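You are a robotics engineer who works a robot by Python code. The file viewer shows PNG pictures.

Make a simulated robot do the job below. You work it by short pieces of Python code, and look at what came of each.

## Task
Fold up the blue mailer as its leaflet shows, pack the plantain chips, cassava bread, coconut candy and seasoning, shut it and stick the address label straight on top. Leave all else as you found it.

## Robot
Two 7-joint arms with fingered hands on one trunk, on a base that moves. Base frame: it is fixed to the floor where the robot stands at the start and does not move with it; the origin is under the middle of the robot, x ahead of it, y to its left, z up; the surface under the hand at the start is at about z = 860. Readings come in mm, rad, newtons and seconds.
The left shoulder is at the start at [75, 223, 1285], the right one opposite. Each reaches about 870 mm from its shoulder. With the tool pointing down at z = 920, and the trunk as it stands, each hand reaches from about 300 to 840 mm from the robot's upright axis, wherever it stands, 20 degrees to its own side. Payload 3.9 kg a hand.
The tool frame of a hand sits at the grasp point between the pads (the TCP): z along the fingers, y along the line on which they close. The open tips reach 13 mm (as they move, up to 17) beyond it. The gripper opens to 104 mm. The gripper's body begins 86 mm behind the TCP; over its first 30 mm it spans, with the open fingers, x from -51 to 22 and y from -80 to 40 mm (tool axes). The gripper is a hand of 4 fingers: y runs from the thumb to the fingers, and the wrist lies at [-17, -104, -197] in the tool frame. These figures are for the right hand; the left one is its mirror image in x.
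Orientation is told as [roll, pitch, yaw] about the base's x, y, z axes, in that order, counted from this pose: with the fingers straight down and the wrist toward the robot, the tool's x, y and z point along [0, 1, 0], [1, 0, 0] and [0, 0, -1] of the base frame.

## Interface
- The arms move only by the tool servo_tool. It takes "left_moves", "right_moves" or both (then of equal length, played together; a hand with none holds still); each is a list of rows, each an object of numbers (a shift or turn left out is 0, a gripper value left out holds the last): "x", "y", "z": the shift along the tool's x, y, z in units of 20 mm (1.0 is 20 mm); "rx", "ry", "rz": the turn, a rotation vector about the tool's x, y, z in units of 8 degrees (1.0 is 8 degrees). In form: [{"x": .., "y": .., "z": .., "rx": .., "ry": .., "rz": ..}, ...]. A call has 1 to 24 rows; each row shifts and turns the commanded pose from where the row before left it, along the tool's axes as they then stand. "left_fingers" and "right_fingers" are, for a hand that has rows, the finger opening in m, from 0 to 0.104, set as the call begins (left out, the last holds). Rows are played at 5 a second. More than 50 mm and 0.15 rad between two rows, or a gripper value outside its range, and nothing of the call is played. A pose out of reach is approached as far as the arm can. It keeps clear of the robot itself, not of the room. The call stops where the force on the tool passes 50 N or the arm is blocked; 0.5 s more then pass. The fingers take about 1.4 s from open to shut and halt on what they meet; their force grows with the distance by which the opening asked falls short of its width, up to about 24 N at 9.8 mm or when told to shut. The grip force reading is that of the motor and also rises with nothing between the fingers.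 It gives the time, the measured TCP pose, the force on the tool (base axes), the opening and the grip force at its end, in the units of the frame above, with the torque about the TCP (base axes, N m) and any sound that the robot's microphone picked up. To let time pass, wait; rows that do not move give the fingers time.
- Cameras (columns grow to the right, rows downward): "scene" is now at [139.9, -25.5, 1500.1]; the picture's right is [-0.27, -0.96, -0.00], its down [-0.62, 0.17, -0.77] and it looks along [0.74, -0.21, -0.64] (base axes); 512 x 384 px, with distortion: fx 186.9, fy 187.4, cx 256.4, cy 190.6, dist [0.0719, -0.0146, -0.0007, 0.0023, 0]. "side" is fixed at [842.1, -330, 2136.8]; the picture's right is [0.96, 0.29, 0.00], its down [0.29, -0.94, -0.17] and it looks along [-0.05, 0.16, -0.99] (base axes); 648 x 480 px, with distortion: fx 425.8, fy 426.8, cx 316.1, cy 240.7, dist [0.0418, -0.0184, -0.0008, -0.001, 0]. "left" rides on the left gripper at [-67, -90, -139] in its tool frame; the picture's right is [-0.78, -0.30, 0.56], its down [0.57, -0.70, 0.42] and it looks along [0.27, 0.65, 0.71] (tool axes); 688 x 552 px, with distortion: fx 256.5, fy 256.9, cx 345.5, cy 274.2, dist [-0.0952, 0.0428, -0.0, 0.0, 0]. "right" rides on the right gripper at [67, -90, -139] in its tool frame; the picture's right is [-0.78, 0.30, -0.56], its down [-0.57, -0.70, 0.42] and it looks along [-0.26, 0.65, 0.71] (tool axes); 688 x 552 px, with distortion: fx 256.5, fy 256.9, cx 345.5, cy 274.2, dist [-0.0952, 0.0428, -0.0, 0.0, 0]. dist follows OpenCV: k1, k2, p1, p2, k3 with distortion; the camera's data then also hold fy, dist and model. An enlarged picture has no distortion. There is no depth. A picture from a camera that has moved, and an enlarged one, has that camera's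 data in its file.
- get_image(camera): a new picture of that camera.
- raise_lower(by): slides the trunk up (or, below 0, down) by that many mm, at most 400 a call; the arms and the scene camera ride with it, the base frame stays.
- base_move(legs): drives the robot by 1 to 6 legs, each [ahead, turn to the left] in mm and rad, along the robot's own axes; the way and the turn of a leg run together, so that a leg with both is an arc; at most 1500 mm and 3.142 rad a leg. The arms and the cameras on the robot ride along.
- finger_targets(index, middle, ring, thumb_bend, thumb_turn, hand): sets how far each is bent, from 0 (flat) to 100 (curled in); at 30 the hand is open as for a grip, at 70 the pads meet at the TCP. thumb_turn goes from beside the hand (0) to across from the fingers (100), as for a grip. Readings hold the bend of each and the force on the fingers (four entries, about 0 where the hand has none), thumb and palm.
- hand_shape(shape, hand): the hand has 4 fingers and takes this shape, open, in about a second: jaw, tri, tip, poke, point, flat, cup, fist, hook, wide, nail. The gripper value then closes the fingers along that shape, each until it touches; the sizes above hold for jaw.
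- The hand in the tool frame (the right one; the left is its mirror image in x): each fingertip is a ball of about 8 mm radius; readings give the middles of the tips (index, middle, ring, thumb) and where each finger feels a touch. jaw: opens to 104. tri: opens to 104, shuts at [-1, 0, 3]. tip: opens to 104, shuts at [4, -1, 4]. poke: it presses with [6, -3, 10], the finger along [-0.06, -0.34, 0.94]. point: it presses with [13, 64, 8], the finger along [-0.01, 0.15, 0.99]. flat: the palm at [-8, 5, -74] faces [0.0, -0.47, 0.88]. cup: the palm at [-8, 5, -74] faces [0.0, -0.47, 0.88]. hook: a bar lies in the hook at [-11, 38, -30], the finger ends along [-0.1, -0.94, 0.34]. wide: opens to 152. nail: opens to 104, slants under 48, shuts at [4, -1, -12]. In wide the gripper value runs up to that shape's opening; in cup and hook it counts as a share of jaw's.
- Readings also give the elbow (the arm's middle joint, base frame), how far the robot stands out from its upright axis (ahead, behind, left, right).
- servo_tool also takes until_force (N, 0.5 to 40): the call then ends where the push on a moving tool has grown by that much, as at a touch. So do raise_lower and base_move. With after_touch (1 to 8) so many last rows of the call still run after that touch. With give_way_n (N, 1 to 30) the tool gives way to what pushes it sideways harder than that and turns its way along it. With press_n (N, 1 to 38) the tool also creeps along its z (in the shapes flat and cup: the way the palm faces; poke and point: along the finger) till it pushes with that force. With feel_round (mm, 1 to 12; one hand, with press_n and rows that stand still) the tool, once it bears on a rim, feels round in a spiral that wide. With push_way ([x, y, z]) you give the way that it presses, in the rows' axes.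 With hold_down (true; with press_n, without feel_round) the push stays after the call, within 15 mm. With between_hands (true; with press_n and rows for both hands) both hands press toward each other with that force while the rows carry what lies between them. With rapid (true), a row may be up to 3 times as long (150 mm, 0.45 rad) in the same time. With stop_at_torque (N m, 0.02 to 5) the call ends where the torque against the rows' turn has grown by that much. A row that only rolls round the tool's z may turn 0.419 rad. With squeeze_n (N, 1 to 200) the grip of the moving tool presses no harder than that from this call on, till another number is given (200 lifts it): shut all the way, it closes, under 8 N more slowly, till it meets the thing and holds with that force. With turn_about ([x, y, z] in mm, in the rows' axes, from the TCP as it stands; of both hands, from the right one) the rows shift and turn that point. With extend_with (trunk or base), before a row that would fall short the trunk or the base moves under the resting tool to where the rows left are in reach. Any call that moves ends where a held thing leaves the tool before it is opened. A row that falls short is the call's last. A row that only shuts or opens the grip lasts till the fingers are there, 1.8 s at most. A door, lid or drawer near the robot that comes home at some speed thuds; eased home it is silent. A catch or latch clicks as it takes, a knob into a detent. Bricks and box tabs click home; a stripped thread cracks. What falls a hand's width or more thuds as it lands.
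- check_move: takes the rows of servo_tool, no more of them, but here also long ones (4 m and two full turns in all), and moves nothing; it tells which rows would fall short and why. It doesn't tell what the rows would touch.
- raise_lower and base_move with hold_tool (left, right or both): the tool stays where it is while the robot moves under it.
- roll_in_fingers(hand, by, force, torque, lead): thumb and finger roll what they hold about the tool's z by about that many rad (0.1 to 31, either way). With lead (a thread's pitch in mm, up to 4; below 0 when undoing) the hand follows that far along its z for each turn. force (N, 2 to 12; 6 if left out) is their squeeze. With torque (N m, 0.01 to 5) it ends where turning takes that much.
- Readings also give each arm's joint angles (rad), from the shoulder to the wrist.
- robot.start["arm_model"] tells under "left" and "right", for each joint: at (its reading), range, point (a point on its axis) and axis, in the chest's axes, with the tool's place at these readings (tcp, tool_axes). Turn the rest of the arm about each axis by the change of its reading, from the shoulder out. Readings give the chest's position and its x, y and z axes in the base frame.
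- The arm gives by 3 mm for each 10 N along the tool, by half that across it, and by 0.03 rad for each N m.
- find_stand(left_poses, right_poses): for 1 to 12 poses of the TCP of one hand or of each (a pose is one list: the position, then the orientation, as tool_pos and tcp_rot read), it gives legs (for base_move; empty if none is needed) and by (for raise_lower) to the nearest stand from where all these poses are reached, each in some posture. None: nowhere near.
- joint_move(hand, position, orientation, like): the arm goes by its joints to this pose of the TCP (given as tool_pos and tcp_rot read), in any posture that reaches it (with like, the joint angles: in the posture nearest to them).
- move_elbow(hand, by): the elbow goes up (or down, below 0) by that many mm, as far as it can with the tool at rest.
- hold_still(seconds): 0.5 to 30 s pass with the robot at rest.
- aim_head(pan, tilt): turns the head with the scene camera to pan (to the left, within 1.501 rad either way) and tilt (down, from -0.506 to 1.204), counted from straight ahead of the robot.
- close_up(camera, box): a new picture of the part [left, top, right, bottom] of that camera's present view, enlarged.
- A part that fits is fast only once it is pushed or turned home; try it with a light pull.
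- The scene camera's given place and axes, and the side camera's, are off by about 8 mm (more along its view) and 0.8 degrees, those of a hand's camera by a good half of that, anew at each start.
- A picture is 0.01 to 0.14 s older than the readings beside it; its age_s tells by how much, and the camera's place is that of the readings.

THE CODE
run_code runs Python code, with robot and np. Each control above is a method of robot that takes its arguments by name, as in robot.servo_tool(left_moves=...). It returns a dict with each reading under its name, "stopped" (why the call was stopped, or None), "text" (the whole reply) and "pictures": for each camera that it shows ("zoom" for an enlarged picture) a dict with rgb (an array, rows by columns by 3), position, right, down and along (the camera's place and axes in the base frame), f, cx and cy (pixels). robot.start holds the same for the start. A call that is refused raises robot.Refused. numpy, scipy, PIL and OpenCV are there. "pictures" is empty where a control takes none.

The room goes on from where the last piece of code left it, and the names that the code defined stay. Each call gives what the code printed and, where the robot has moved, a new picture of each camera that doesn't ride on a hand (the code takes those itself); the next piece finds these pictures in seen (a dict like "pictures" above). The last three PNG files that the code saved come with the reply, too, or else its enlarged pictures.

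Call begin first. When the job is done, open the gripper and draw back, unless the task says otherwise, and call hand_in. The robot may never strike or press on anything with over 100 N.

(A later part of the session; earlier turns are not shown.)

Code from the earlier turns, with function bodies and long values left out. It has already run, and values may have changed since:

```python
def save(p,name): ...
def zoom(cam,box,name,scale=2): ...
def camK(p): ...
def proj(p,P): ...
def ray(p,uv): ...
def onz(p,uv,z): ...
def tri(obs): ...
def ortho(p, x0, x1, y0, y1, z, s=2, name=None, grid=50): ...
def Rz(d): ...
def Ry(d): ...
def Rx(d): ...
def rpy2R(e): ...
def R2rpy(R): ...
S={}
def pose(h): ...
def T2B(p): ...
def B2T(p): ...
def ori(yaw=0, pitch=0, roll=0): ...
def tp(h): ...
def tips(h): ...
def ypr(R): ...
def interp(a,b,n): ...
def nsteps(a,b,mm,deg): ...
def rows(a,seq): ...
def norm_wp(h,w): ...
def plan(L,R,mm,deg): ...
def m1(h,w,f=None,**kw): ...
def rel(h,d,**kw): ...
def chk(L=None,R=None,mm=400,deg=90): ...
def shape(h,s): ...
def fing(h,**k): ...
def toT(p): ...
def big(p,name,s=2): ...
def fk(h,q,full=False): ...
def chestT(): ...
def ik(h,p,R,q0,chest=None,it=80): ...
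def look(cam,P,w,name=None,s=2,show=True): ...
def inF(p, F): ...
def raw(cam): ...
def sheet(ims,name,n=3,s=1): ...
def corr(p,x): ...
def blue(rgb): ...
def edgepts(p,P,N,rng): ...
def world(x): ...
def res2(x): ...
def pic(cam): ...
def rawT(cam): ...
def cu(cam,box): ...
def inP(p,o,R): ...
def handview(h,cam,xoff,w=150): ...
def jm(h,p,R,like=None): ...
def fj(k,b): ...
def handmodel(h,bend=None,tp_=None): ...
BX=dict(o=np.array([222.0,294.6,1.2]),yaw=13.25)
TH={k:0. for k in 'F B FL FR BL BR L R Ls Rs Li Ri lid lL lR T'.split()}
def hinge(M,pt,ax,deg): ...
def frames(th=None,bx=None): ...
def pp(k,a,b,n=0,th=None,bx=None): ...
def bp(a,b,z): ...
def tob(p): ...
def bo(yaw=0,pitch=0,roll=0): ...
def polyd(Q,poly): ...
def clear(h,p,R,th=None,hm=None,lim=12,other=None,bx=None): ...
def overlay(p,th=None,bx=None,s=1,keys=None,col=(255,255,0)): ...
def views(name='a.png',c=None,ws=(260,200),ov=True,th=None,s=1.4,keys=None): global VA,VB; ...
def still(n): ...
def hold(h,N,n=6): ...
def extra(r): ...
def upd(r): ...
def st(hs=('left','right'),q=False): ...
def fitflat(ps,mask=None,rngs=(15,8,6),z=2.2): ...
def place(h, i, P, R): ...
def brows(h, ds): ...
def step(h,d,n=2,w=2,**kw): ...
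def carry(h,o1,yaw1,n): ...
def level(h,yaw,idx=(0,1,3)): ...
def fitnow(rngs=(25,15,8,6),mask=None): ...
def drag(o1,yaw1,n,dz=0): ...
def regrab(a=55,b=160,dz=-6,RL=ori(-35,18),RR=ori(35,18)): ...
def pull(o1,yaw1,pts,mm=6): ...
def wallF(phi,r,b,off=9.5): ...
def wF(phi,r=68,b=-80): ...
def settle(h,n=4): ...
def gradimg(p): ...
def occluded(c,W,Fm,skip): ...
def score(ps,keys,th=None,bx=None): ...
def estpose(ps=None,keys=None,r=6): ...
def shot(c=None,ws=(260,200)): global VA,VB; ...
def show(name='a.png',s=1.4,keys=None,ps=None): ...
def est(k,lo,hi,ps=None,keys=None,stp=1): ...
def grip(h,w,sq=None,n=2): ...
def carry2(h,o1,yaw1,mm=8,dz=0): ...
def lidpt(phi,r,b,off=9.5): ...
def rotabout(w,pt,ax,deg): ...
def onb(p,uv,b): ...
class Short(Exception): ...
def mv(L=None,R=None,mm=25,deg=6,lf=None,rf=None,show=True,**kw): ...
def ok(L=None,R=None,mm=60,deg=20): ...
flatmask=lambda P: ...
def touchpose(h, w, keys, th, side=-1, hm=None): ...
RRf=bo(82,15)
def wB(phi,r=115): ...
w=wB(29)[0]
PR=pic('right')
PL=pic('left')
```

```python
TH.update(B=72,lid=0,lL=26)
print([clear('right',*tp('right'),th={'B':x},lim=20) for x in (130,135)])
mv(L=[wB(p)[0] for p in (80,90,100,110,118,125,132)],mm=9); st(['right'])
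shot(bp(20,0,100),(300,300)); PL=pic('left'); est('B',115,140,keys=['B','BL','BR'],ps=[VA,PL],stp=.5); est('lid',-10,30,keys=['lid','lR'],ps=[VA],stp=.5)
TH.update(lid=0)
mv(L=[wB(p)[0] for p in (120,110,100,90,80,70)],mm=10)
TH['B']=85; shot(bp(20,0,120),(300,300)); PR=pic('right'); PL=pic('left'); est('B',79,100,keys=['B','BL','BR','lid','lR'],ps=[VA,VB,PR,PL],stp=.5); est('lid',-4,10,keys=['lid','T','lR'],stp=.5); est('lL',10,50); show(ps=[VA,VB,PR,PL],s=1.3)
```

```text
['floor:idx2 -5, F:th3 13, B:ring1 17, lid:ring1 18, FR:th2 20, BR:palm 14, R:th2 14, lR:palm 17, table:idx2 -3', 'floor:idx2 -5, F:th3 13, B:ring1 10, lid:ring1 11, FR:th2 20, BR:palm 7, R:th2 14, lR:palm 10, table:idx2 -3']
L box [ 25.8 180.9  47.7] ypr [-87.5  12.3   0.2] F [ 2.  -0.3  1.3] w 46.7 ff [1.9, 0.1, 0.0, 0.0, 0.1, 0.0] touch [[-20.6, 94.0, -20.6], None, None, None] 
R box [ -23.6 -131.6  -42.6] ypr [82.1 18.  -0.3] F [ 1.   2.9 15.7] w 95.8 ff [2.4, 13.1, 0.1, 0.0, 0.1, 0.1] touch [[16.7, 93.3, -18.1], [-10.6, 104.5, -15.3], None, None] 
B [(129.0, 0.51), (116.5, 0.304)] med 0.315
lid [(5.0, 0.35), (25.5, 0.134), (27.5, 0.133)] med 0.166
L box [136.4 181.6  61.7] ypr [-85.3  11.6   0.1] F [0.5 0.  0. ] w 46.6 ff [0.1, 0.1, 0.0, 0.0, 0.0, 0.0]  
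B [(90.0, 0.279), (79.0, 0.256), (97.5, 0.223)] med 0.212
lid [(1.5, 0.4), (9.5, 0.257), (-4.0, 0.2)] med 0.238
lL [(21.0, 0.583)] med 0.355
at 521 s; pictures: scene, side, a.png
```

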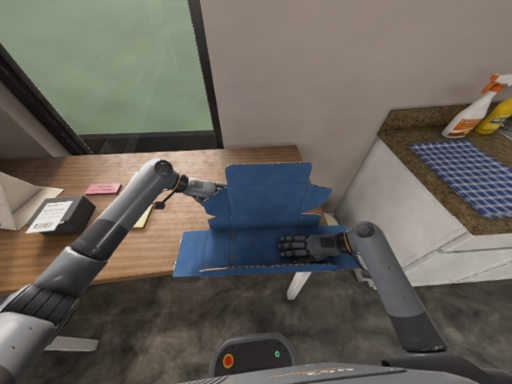

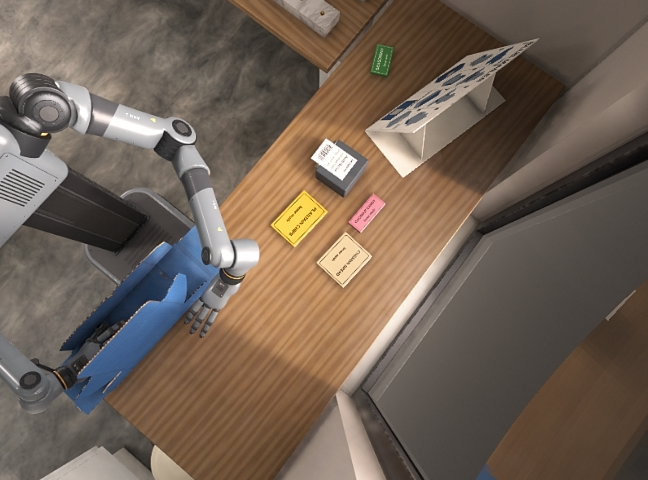

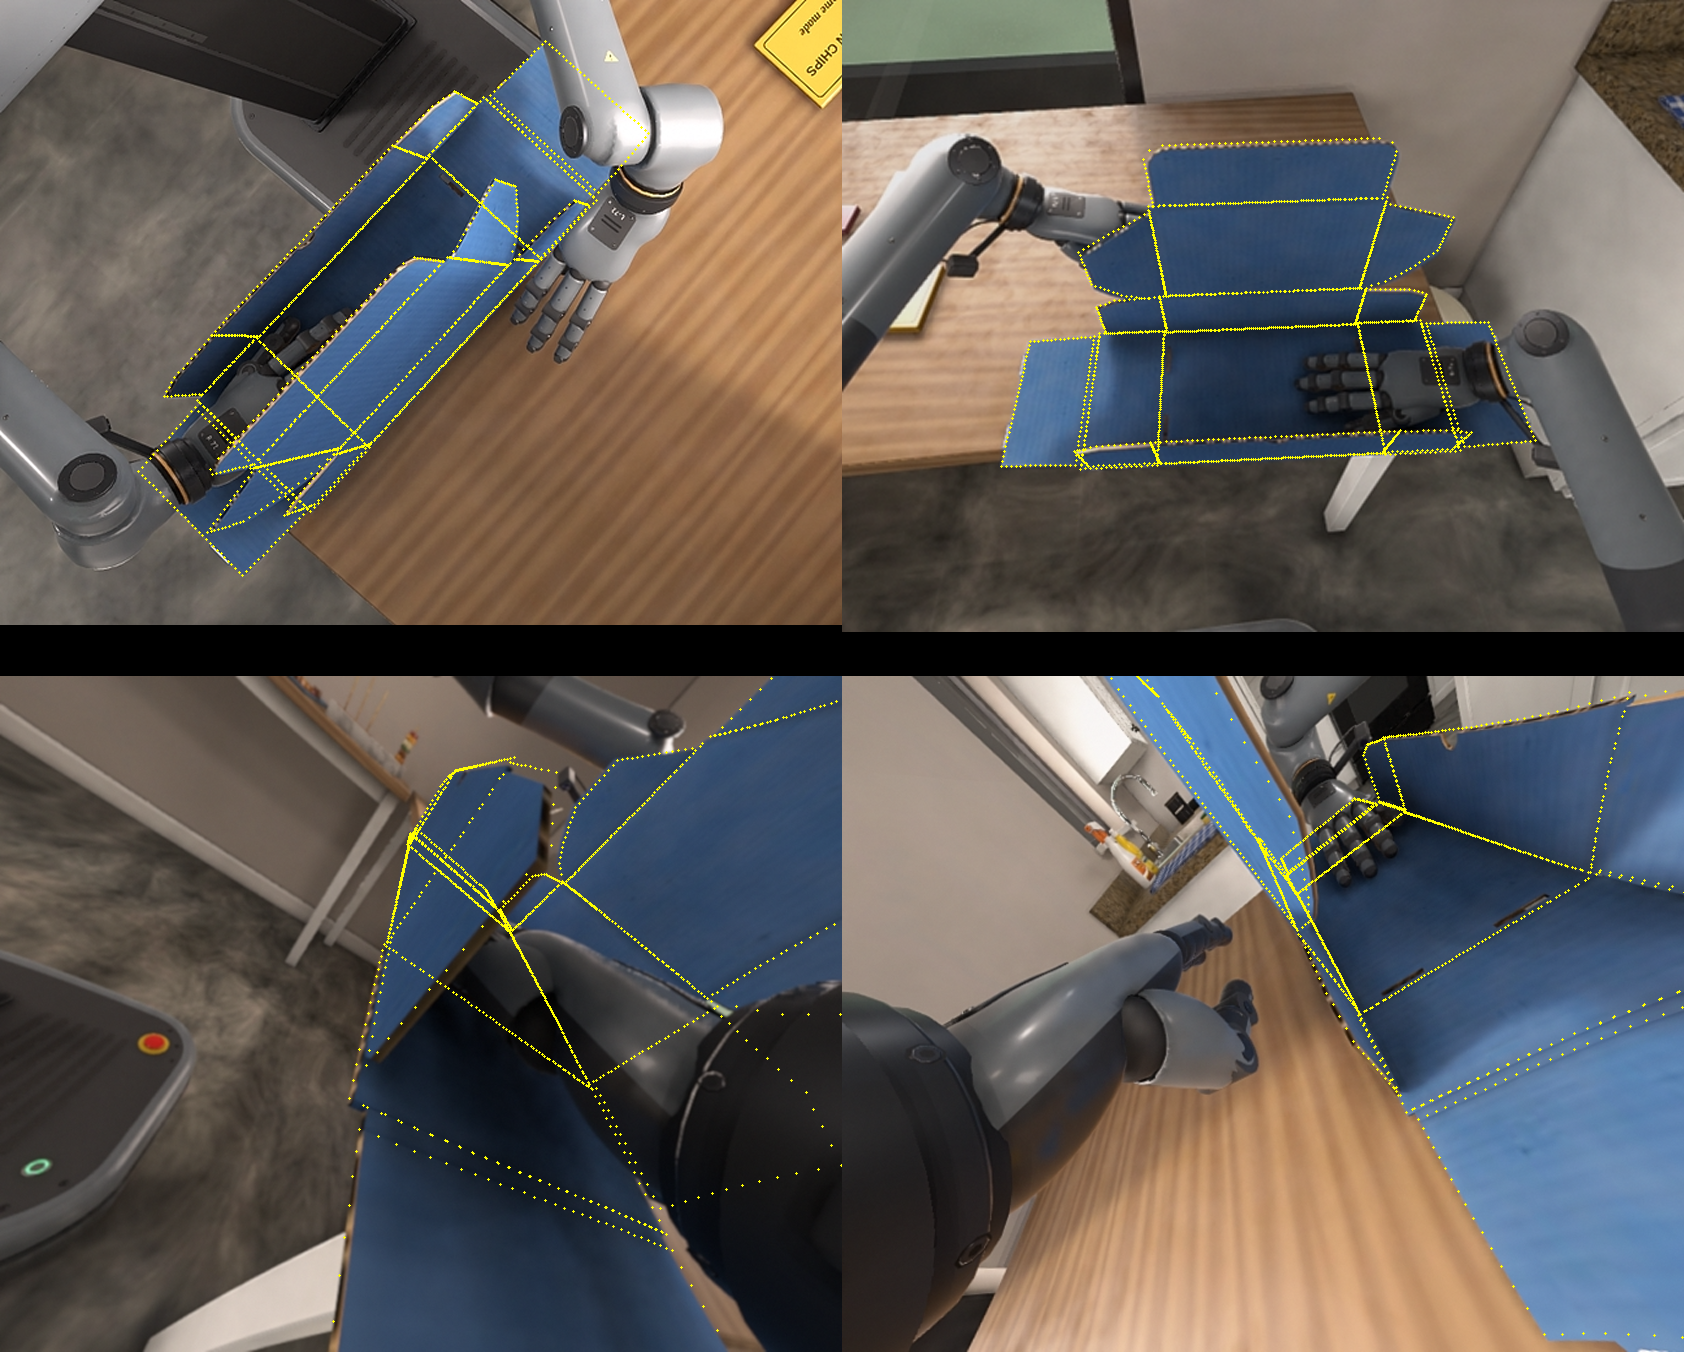

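```python
TH.update(B=90,lid=1.5,lL=23,F=86)
mv(L=(tp('left')[0]+Rz(BX['yaw'])@[-10,140,10],None))
def pointer(h):
    shape(h,'point'); settle(h); fing(h,index=0); settle(h); print(S[h+'_fingertips'],S[h+'_bend'])
pointer('left')
def wE(h,k,psi,r=60,z=32,yaw=None,pitch=0):
    s=1 if k[1]=='L' else -1; f=-1 if k[0]=='F' else 1
    R=bo(-s*(yaw if yaw is not None else 85),pitch)
    return touchpose(h,place(h,0,pp(k,f*(81.5+z),s*(122.5+r),-9.5,th={k:psi}),R),[k],{k:psi})
for k in('BL','FL'):
    for psi in(-8,10,30,50,70,90,110,125):
        w,b=wE('left',k,psi); print(k,psi,b[1:],clear('left',*w,th={k:psi,**({'BL':88} if k=='FL' else {})},other=True,lim=14),np.round(ik('left',*w,S['left_joint angles'])[0][3],2))
```

```text
L box [125.1 322.4  71.3] ypr [-85.3  11.6   0.1] F [-0.6  0.4  0.3] w 46.6 ff [0.0, 0.0, 0.0, 0.0, 0.0, 0.0]  
[[-17.1, 94.0, -23.4], [11.3, -7.1, -55.9], [30.0, -10.2, -62.5], [-18.2, 30.3, -26.3]] [0.0, 100.0, 100.0, 100.0, 87.0]
BL -8 ('BL', 'idx3', array([113., 182.])) BL:idx3 0 1.63
BL 10 ('BL', 'idx3', array([113., 182.])) BL:idx3 0 1.71
BL 30 ('BL', 'idx3', array([113., 182.])) BL:idx3 -0 1.8
BL 50 ('BL', 'idx3', array([113., 182.])) BL:idx3 0 1.88
BL 70 ('BL', 'idx3', array([113., 182.])) BL:idx3 -0 1.94
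BL 90 ('BL', 'idx3', array([113., 182.])) BL:idx3 -0 1.97
BL 110 ('BL', 'idx3', array([113., 183.])) BL:idx3 0 1.98
BL 125 ('BL', 'idx3', array([114., 183.])) BL:idx3 0, lL:ring1 10 1.96
FL -8 ('FL', 'idx2', array([-119.,  203.])) FL:idx2 -0 2.33
FL 10 ('FL', 'idx2', array([-115.,  200.])) FL:idx2 0 2.27
FL 30 ('FL', 'idx3', array([-113.,  182.])) FL:idx3 0 2.21
FL 50 ('FL', 'idx3', array([-113.,  182.])) FL:idx3 0 2.17
FL 70 ('FL', 'idx3', array([-113.,  182.])) FL:idx3 0 2.14
FL 90 ('FL', 'idx3', array([-113.,  182.])) FL:idx3 -0 2.13
FL 110 ('FL', 'idx3', array([-113.,  182.])) FL:idx3 -0, BL:idx2 14 2.14
FL 125 ('FL', 'idx3', array([-114.,  182.])) FL:idx3 -0 2.16
at 527 s; pictures: scene, side
```

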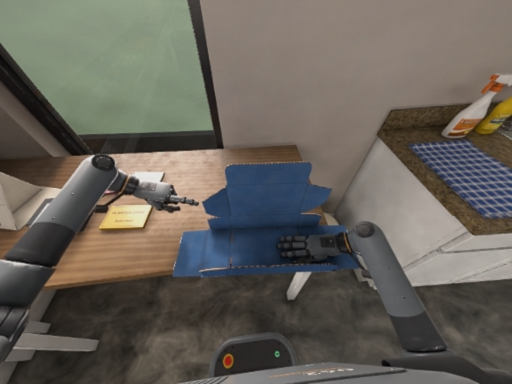

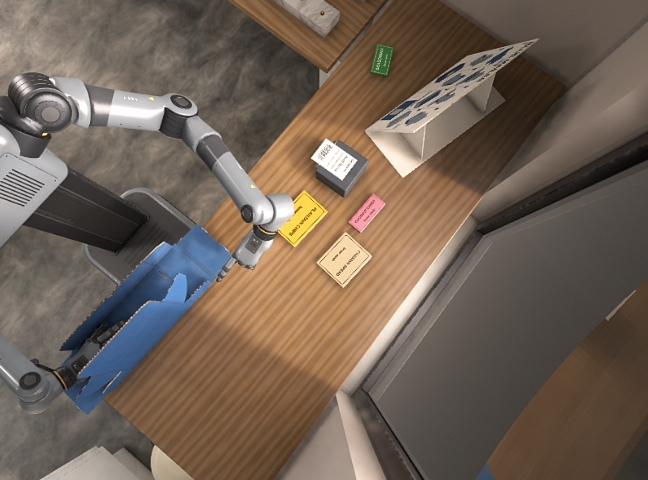

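```python
w=wE('left','BL',-10,z=28)[0]
mv(L=[(w[0]+[0,60,10],w[1]),w],mm=15)
for ps in((0,15,30,45,60),(75,90,105,115,122)):
    mv(L=[wE('left','BL',p,z=28)[0] for p in ps],mm=7)
shot(bp(20,60,40),(200,200)); PL=pic('left'); est('BL',100,140,ps=[VA,VB,PL])
mv(L=[wE('left','BL',p,z=28)[0] for p in (110,95,80,65)],mm=10); rel('left',[0,50,0],show=False)
shot(bp(20,60,40),(200,200)); PL=pic('left'); est('BL',60,110,ps=[VA,VB,PL]); show(ps=[VA,VB,PL],s=1.3)
```

```text
L box [110.9 272.7   4.6] ypr [-84.9   0.2   0.2] F [ 0.  -0.3  0.3] w 50.3 ff [0.0, 0.0, 0.0, 0.1, 0.0, 0.1]  
L box [ 42.6 256.3   7.5] ypr [-84.9  -0.2  -0.1] F [-0.2  0.9 -0.8] w 46.9 ff [0.9, 0.0, 0.1, 0.1, 0.0, 0.0] touch [[-20.8, 99.5, -18.2], None, None, None] 
L box [ 34.5 190.5   8.8] ypr [-85.    0.3  -0.2] F [-0.8  1.   0.1] w 52.6 ff [0.9, 0.1, 0.0, 0.0, 0.1, 0.1] touch [[-12.7, 107.3, -27.6], None, None, None] 
BL [(104.0, 0.317), (130.0, 0.283), (120.0, 0.264)] med 0.262
L box [ 38.  257.1   4.4] ypr [-85.   -0.1   0.1] F [-0.1 -0.   0.1] w 50.0 ff [0.0, 0.1, 0.0, 0.0, 0.0, 0.1]  
BL [(84.0, 0.347), (95.0, 0.34), (61.0, 0.126)] med 0.218
at 540 s; pictures: scene, side, a.png
```

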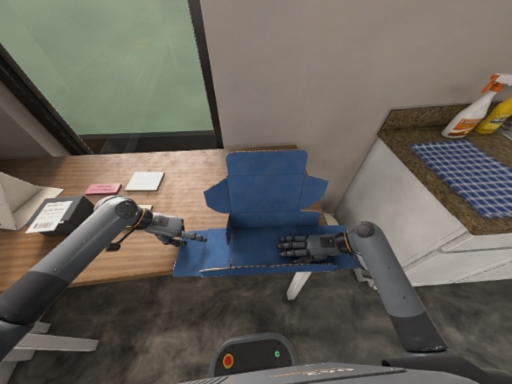

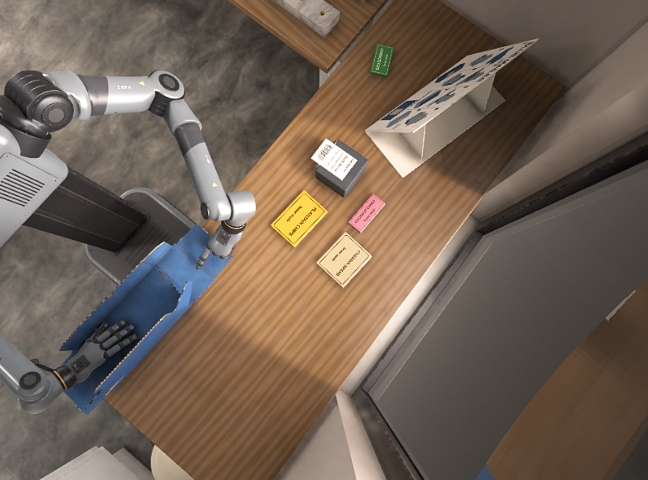

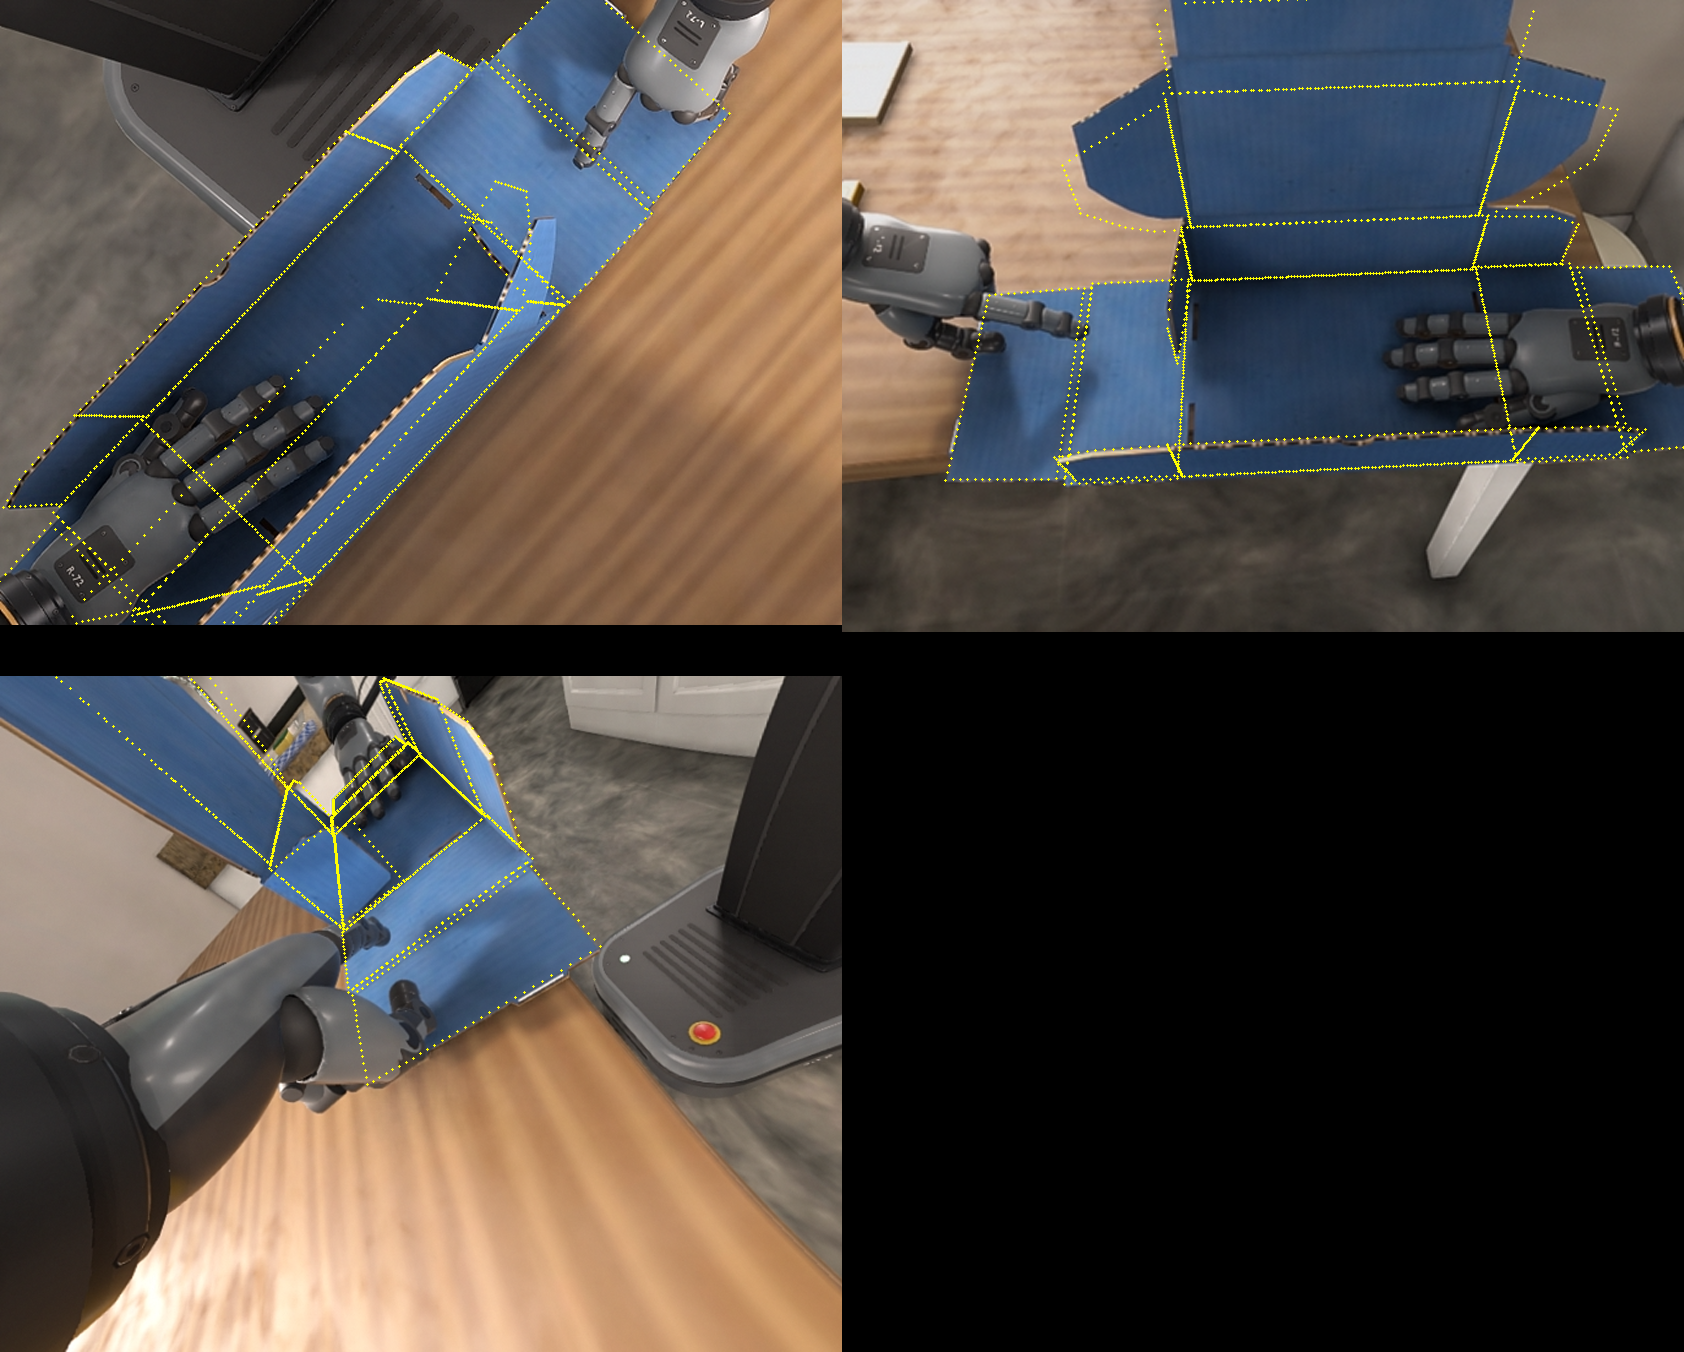

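```python
est('B',78,92,keys=['B','BR','lid','lR'],ps=[VA,VB,PL],stp=.5); est('BL',70,110,ps=[VA,PL]); est('F',78,95,ps=[VA,VB,PL],stp=.5)
w=wE('left','FL',-12,z=28,yaw=78)[0]
mv(L=[(bp(-20,340,15),w[1]),(w[0]+[0,70,5],w[1]),w],mm=15)
for ps in((0,15,30,45,60),(75,90,105,115,120)):
    mv(L=[wE('left','FL',p,z=28,yaw=np.interp(p,[0,90],[78,85]))[0] for p in ps],mm=7)
mv(L=[wE('left','FL',p,z=28)[0] for p in (110,95,80,65)],mm=10); rel('left',[20,50,0],show=False)
shot(bp(20,60,40),(200,200)); PL=pic('left'); TH['FL']=88; est('F',78,95,keys=['F','FR'],ps=[VA,VB,PL],stp=.5); est('FL',60,110,ps=[VA,PL]); show(ps=[VA,VB,PL],s=1.3)
```

```text
B [(80.5, 0.311), (86.0, 0.248)] med 0.244
BL [(82.0, 0.415), (94.0, 0.215), (110.0, 0.116)] med 0.204
F [(86.0, 0.556)] med 0.368
L box [-115.4  273.4    1.5] ypr [-78.1  -0.3   0. ] F [ 0.3 -1.  -0.8] w 50.0 ff [0.1, 0.0, 0.1, 0.0, 0.1, 0.0]  
L box [-32.4 258.   10.4] ypr [-82.6   0.3   0.3] F [-0.5  1.  -0.4] w 48.0 ff [0.9, 0.0, 0.0, 0.1, 0.0, 0.0] touch [[-12.2, 102.3, -21.1], None, None, None] 
L box [-19.  191.6  10.6] ypr [-85.2   0.1  -0.3] F [0.1 0.6 0.2] w 53.6 ff [0.8, 0.1, 0.0, 0.1, 0.0, 0.0] touch [[-22.2, 106.3, -30.2], None, None, None] 
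L box [-25.9 256.6   7.5] ypr [-85.2   0.1  -0.2] F [ 0.2 -0.7  1. ] w 50.9 ff [0.0, 0.2, 0.0, 0.1, 0.0, 0.1]  
F [(89.0, 0.55), (86.5, 0.483), (78.0, 0.231)] med 0.344
FL [(88.0, 0.747), (69.0, 0.454)] med 0.448
at 554 s; pictures: scene, side, a.png
```

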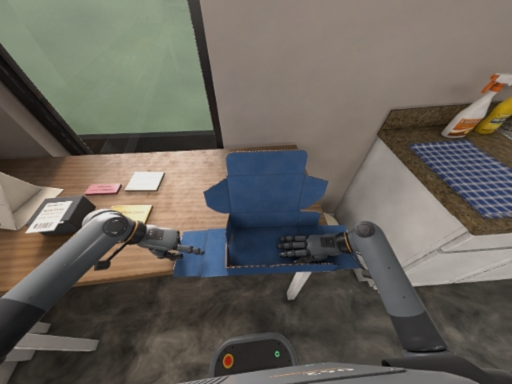

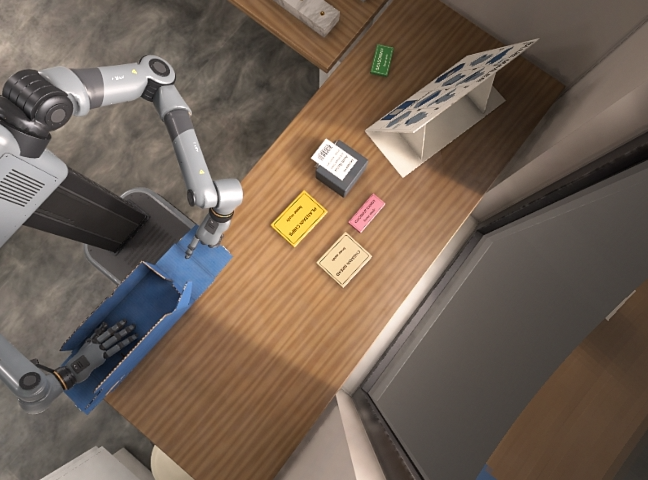

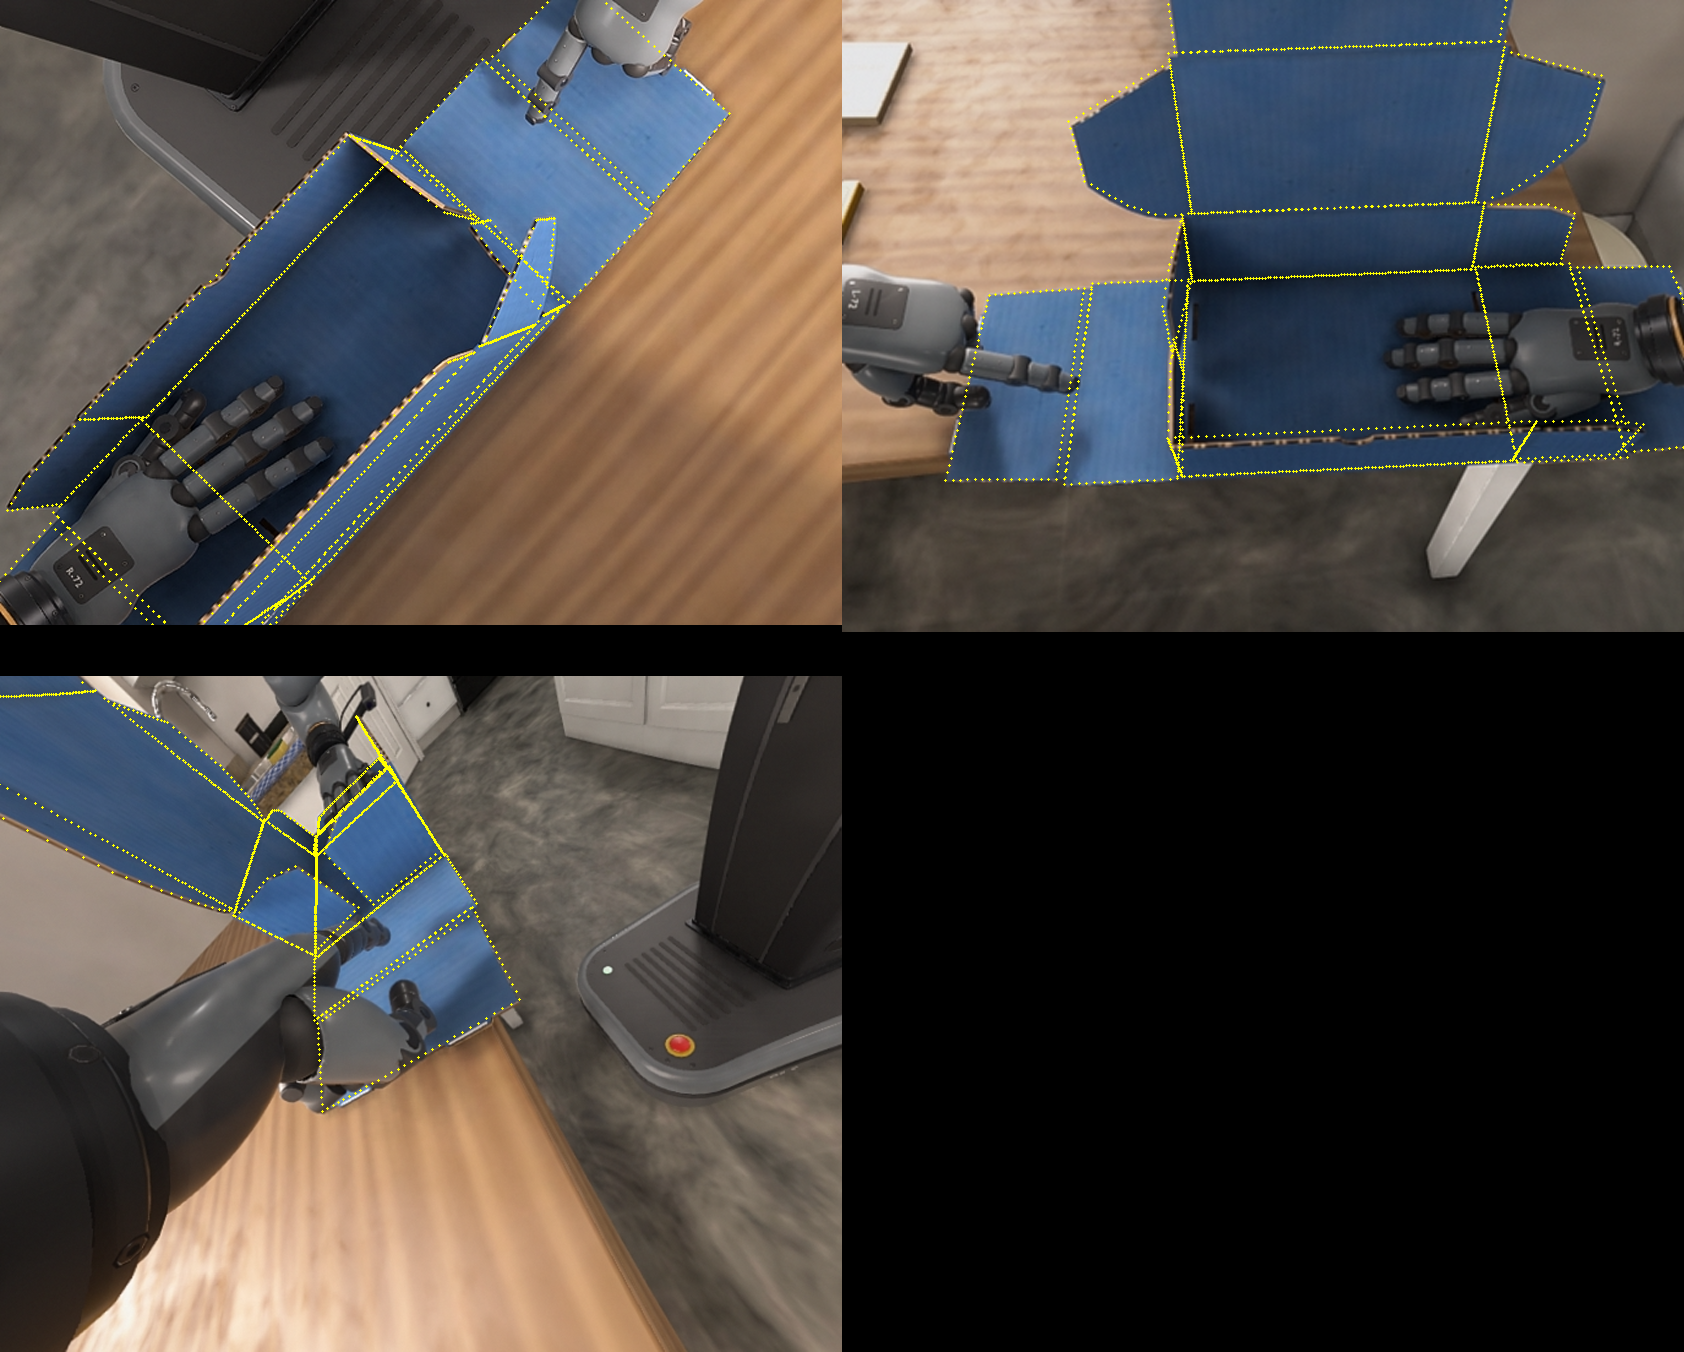

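```python
TH.update(F=85,B=80.5)
mv(L=[(tp('left')[0]+[0,20,135],None)],show=False); shape('left','jaw'); grip('left',104)
Rl=bo(-80,2.5); w=(bp(0,30,13),Rl); print(clear('left',*w,other=True,lim=25))
mv(R=[(tp('right')[0]+[0,0,25],None),(tp('right')[0]+Rz(BX['yaw'])@[0,-190,45],None)],mm=15)
mv(L=[(bp(0,30,140),Rl),(bp(0,30,19),Rl)],mm=18); hold('left',12,8)
pointer('right')
shot(bp(20,-20,40),(220,220)); estpose(keys=['L','Li','R','Ri','floor']); est('F',78,95,keys=['F','FR'],stp=.5); est('B',78,92,keys=['B','BR','lid','lR'],stp=.5)
for k in('BR','FR'):
    for psi in(-8,30,70,110,125):
        w,b=wE('right',k,psi,z=28,yaw=82); print(k,psi,b[1:],clear('right',*w,th={k:psi,**({'BR':88} if k=='FR' else {})},other=True,lim=14),np.round(ik('right',*w,S['right_joint angles'])[0][3],2))
show()
```

```text
L box [-12.1 327.8 143. ] ypr [-84.8  -0.2  -0.1] F [-0.3 -0.3 -0.2] w 104.0 ff [0.1, 0.1, 0.1, 0.1, 0.0, 0.0]  
floor:th3 -0, table:th3 2, other:idx3-mid3 -4
R box [ -23.4 -324.8    3. ] ypr [82.  15.1  0.1] F [-0.5  1.2  1. ] w 96.3 ff [0.0, 0.0, 0.0, 0.0, 0.0, 0.0]  
L box [ 0.1 31.4 19.1] ypr [-80.1   2.4   0.2] F [-0.   0.8  0.1] w 104.0 ff [0.0, 0.1, 0.0, 0.0, 0.0, 0.0]  
L box [-1.1 29.7 12.2] ypr [-80.3   2.5   0.4] F [-0.9  2.5 11.3] w 96.5 ff [0.0, 4.9, 0.0, 0.0, 7.2, 0.0] touch [None, [9.2, 62.7, 11.1], None, [-0.4, -64.2, 7.3]] 
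[[16.2, 95.7, -22.9], [-10.8, -7.5, -56.6], [-30.5, -10.2, -61.2], [17.7, 30.2, -25.6]] [0.0, 100.0, 100.0, 100.0, 88.0]
pose [46.28, 246.64, -3.09] 0.419
F [(86.0, 0.451), (82.0, 0.353)] med 0.319
B [(82.0, 0.392), (78.0, 0.386)] med 0.291
BR -8 ('BR', 'idx3', array([ 110., -182.])) BR:idx3 -0 1.51
BR 30 ('BR', 'idx3', array([ 110., -183.])) BR:idx3 -0 1.69
BR 70 ('BR', 'idx3', array([ 109., -182.])) BR:idx3 -0 1.86
BR 110 ('BR', 'idx3', array([ 110., -183.])) BR:idx3 0 1.96
BR 125 ('BR', 'idx3', array([ 110., -183.])) BR:idx3 -0 1.96
FR -8 ('FR', 'idx2', array([-111., -200.])) FR:idx2 -0 2.17
FR 30 ('FR', 'idx3', array([-109., -183.])) FR:idx3 -0 2.07
FR 70 ('FR', 'idx3', array([-109., -182.])) FR:idx3 -0 2.05
FR 110 ('FR', 'idx3', array([-109., -183.])) FR:idx3 -0 2.1
FR 125 ('FR', 'idx3', array([-110., -183.])) FR:idx3 0 2.14
at 577 s; pictures: scene, side, a.png
```

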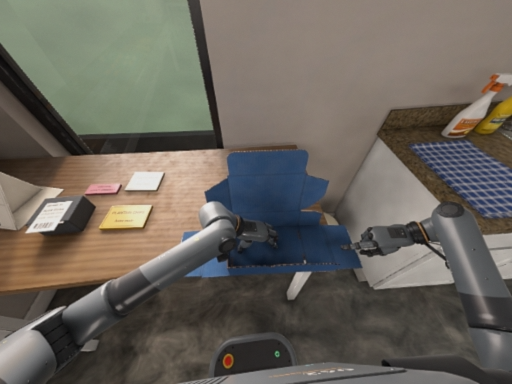

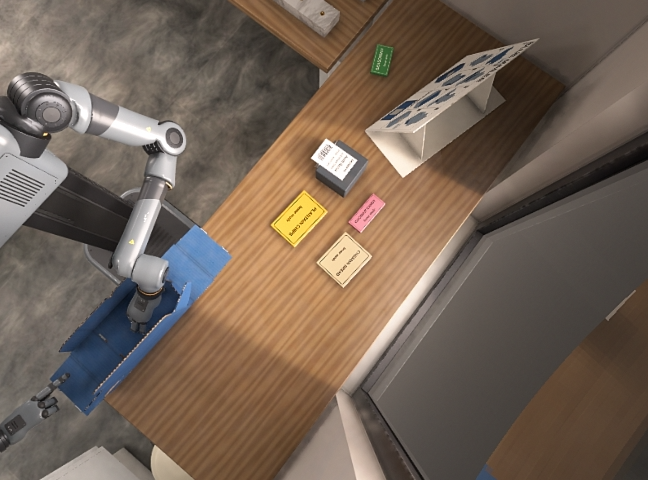

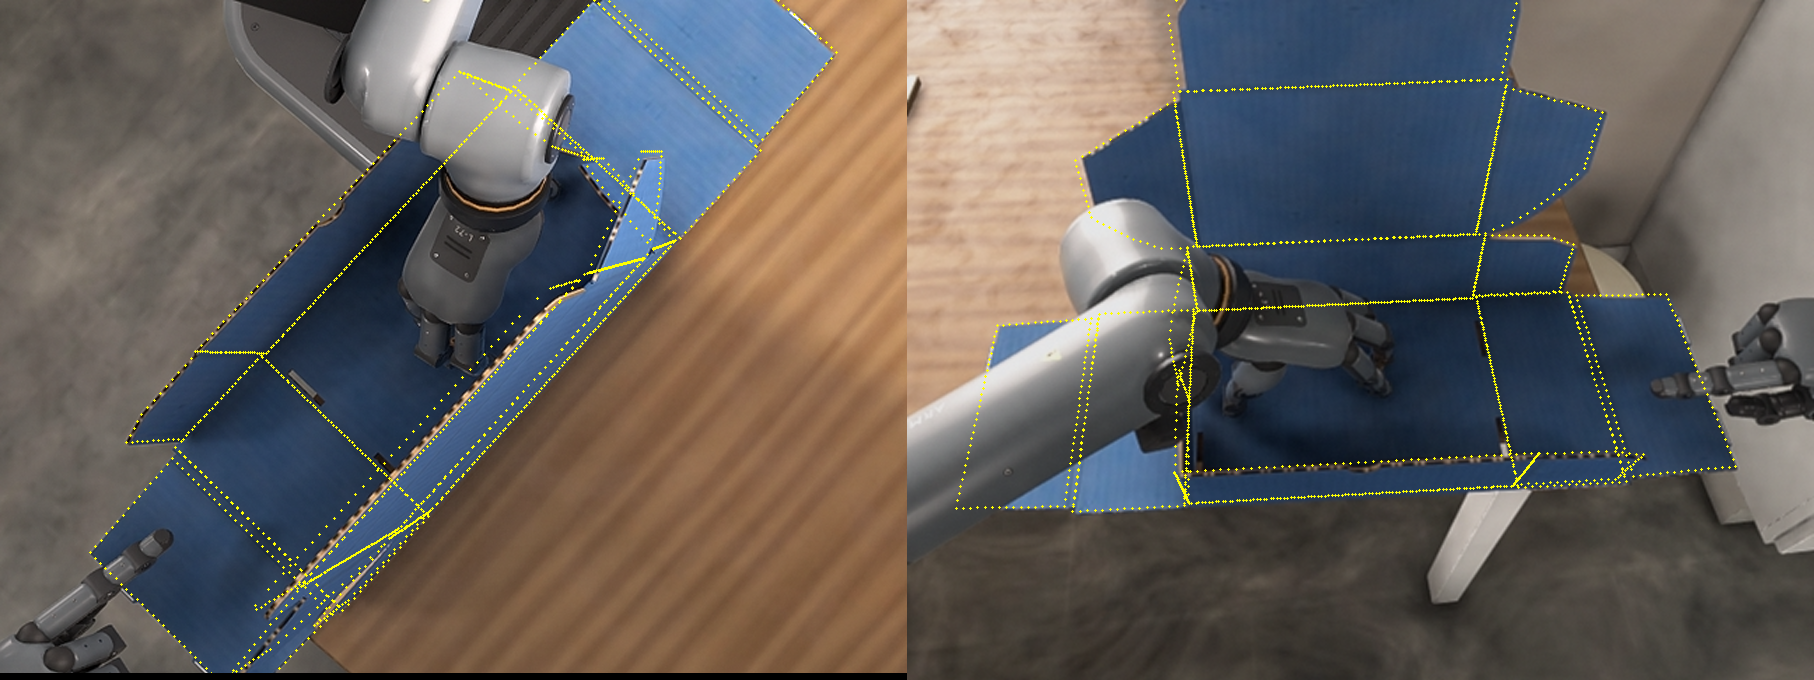

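```python
TH.update(B=81,F=85.5)
p=pic('scene'); print([onz(p,[(377,137),(455,243)],z).round() for z in (0,50,100)])
def ear(h,k,end,yaw0):
    s=1 if h=='left' else -1
    w=wE(h,k,-12,z=28,yaw=yaw0)[0]
    m1(h,[(w[0]+[0,55*s,10],w[1]),w],mm=15)
    m1(h,[wE(h,k,p,z=28,yaw=np.interp(p,[0,90],[yaw0,85]))[0] for p in (0,15,30,45,60,75,90,105,115,end)],mm=7)
    m1(h,[wE(h,k,p,z=28)[0] for p in (110,95,80,65)],mm=10,show=False); rel(h,[0,75*s,0],show=False); TH[k]=86
ear('right','BR',123,82); ear('right','FR',119,78)
shot(bp(20,-60,40),(200,200)); PR=pic('right'); est('B',78,92,keys=['B','lid','lR','T'],stp=.5); est('BR',70,110,ps=[VA,PR]); est('FR',70,110,ps=[VA,PR]); show(ps=[VA,VB,PR],s=1.3)
```

```text
[array([[ 626., -454.,    0.],
       [   6., -381.,    0.]]), array([[ 557., -393.,   50.],
       [ -13., -326.,   50.]]), array([[ 488., -331.,  100.],
       [ -32., -271.,  100.]])]
R box [ 112.1 -275.2    2.2] ypr [82.  -0.2 -0.2] F [0.5 0.4 0. ] w 50.1 ff [0.0, 0.1, 0.0, 0.0, 0.0, 0.0]  
R box [  37.4 -194.2   14.7] ypr [85.2  0.3  0. ] F [-0.9 -1.  -0.1] w 53.1 ff [1.0, 0.1, 0.0, 0.0, 0.0, 0.0] touch [[13.2, 106.4, -27.2], None, None, None] 
R box [-116.5 -275.2   -0.6] ypr [78.1 -0.2 -0.3] F [ 0.4 -0.4  0.5] w 51.9 ff [0.0, 0.0, 0.0, 0.1, 0.0, 0.1]  
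R box [ -16.3 -199.3    9.9] ypr [84.8  0.1 -0.2] F [ 0.9 -0.6  0.7] w 51.7 ff [1.1, 0.0, 0.1, 0.1, 0.1, 0.1] touch [[22.0, 104.8, -26.5], None, None, None] 
B [(83.0, 0.323), (81.0, 0.288), (78.0, 0.227)] med 0.191
BR [(82.0, 0.409), (99.0, 0.264)] med 0.262
FR [(76.0, 0.429), (71.0, 0.414), (82.0, 0.38)] med 0.329
at 605 s; pictures: scene, side, a.png
```

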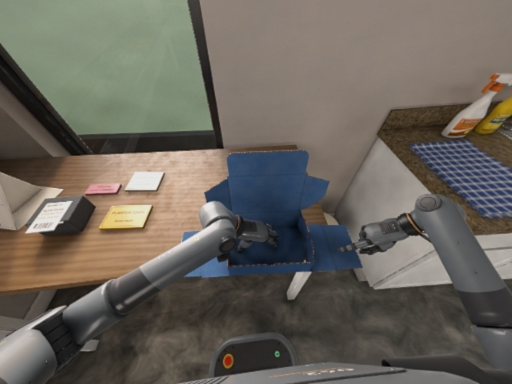

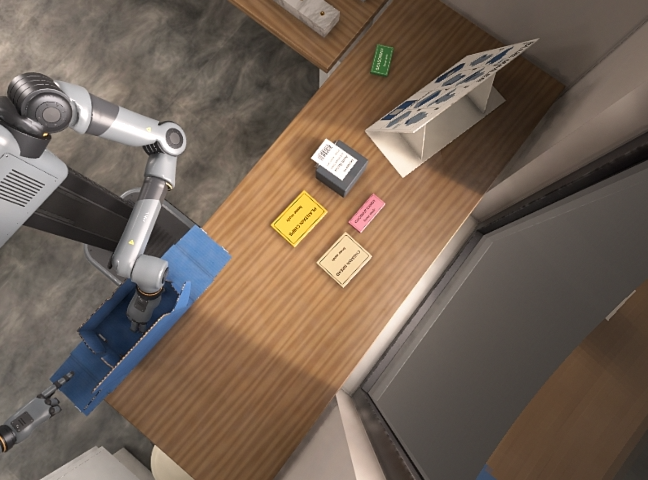

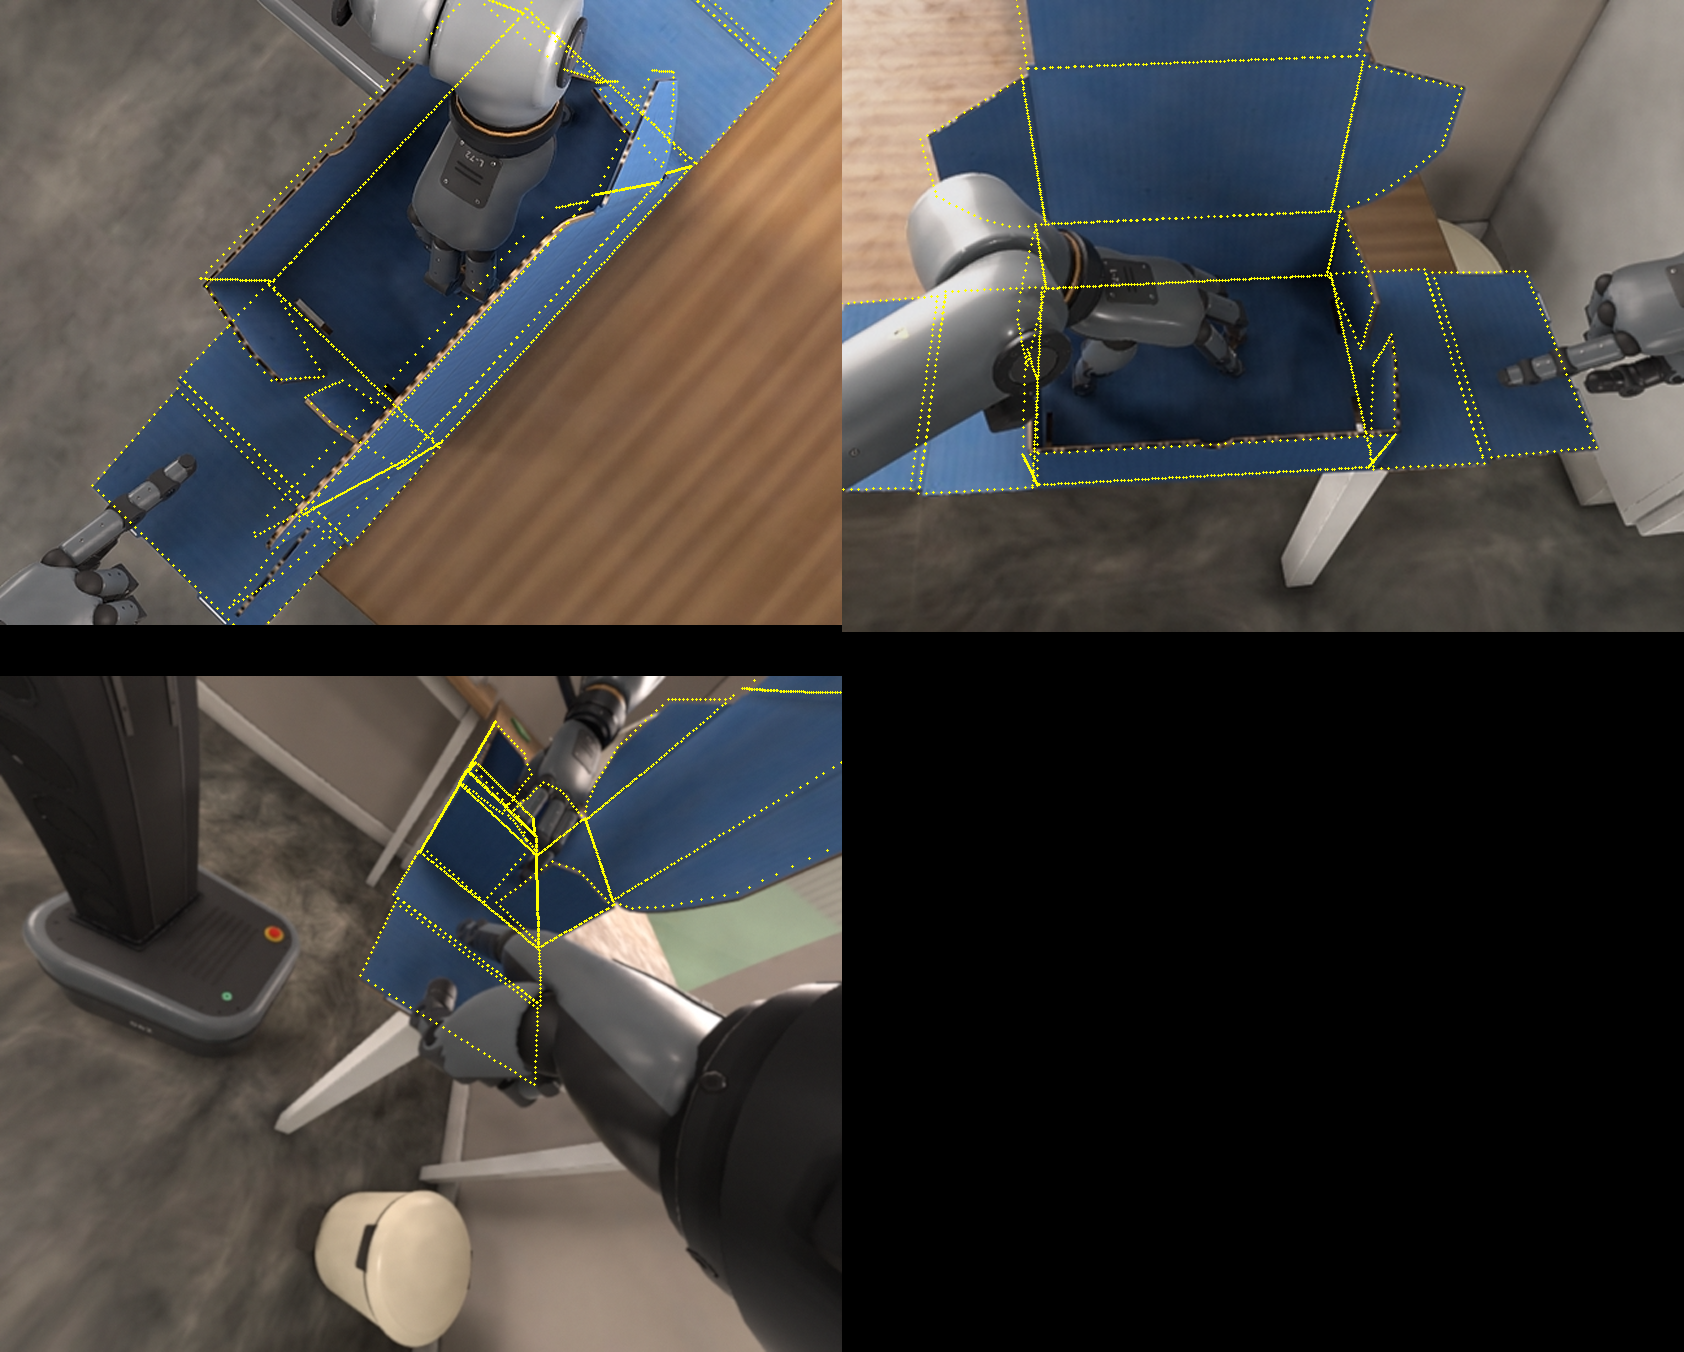

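```python
TH.update(B=82,F=86)
def ear2(h,k,end):
    s=1 if h=='left' else -1
    m1(h,[wE(h,k,p,z=28)[0] for p in (62,75,90,105,118,end)],mm=8)
    m1(h,[wE(h,k,p,z=28)[0] for p in (115,100,85,70)],mm=10,show=False); rel(h,[0,40*s,0],show=False); TH[k]=88
ear2('right','FR',130); ear2('right','BR',129)
shot(bp(20,-60,40),(160,160)); PR=pic('right'); est('F',80,95,keys=['F'],stp=.5,ps=[VA,VB]); est('B',78,92,keys=['B','lid','lR','T'],stp=.5); est('BR',70,110,ps=[VA,VB,PR]); est('FR',70,110,ps=[VA,VB,PR]); show(ps=[VA,VB,PR],s=1.3)
```

```text
R box [ -24.6 -189.8    5.7] ypr [84.7 -0.1  0.2] F [ 1.  -1.2  1.2] w 51.7 ff [1.1, 0.0, 0.1, 0.0, 0.0, 0.1] touch [[21.8, 105.7, -25.3], None, None, None] 
R box [  41.7 -190.8   10.7] ypr [84.8 -0.1  0.2] F [-0.7 -1.5  0.2] w 51.8 ff [0.9, 0.0, 0.0, 0.1, 0.1, 0.0] touch [[13.2, 106.0, -27.4], None, None, None] 
F [(85.5, 0.435), (82.5, 0.32), (92.0, 0.242)] med 0.25
B [(80.0, 0.256), (78.0, 0.189)] med 0.173
BR [(89.0, 0.521), (97.0, 0.318), (70.0, 0.216)] med 0.263
FR [(89.0, 0.433), (72.0, 0.255), (108.0, 0.217)] med 0.268
at 622 s; pictures: scene, side, a.png
```

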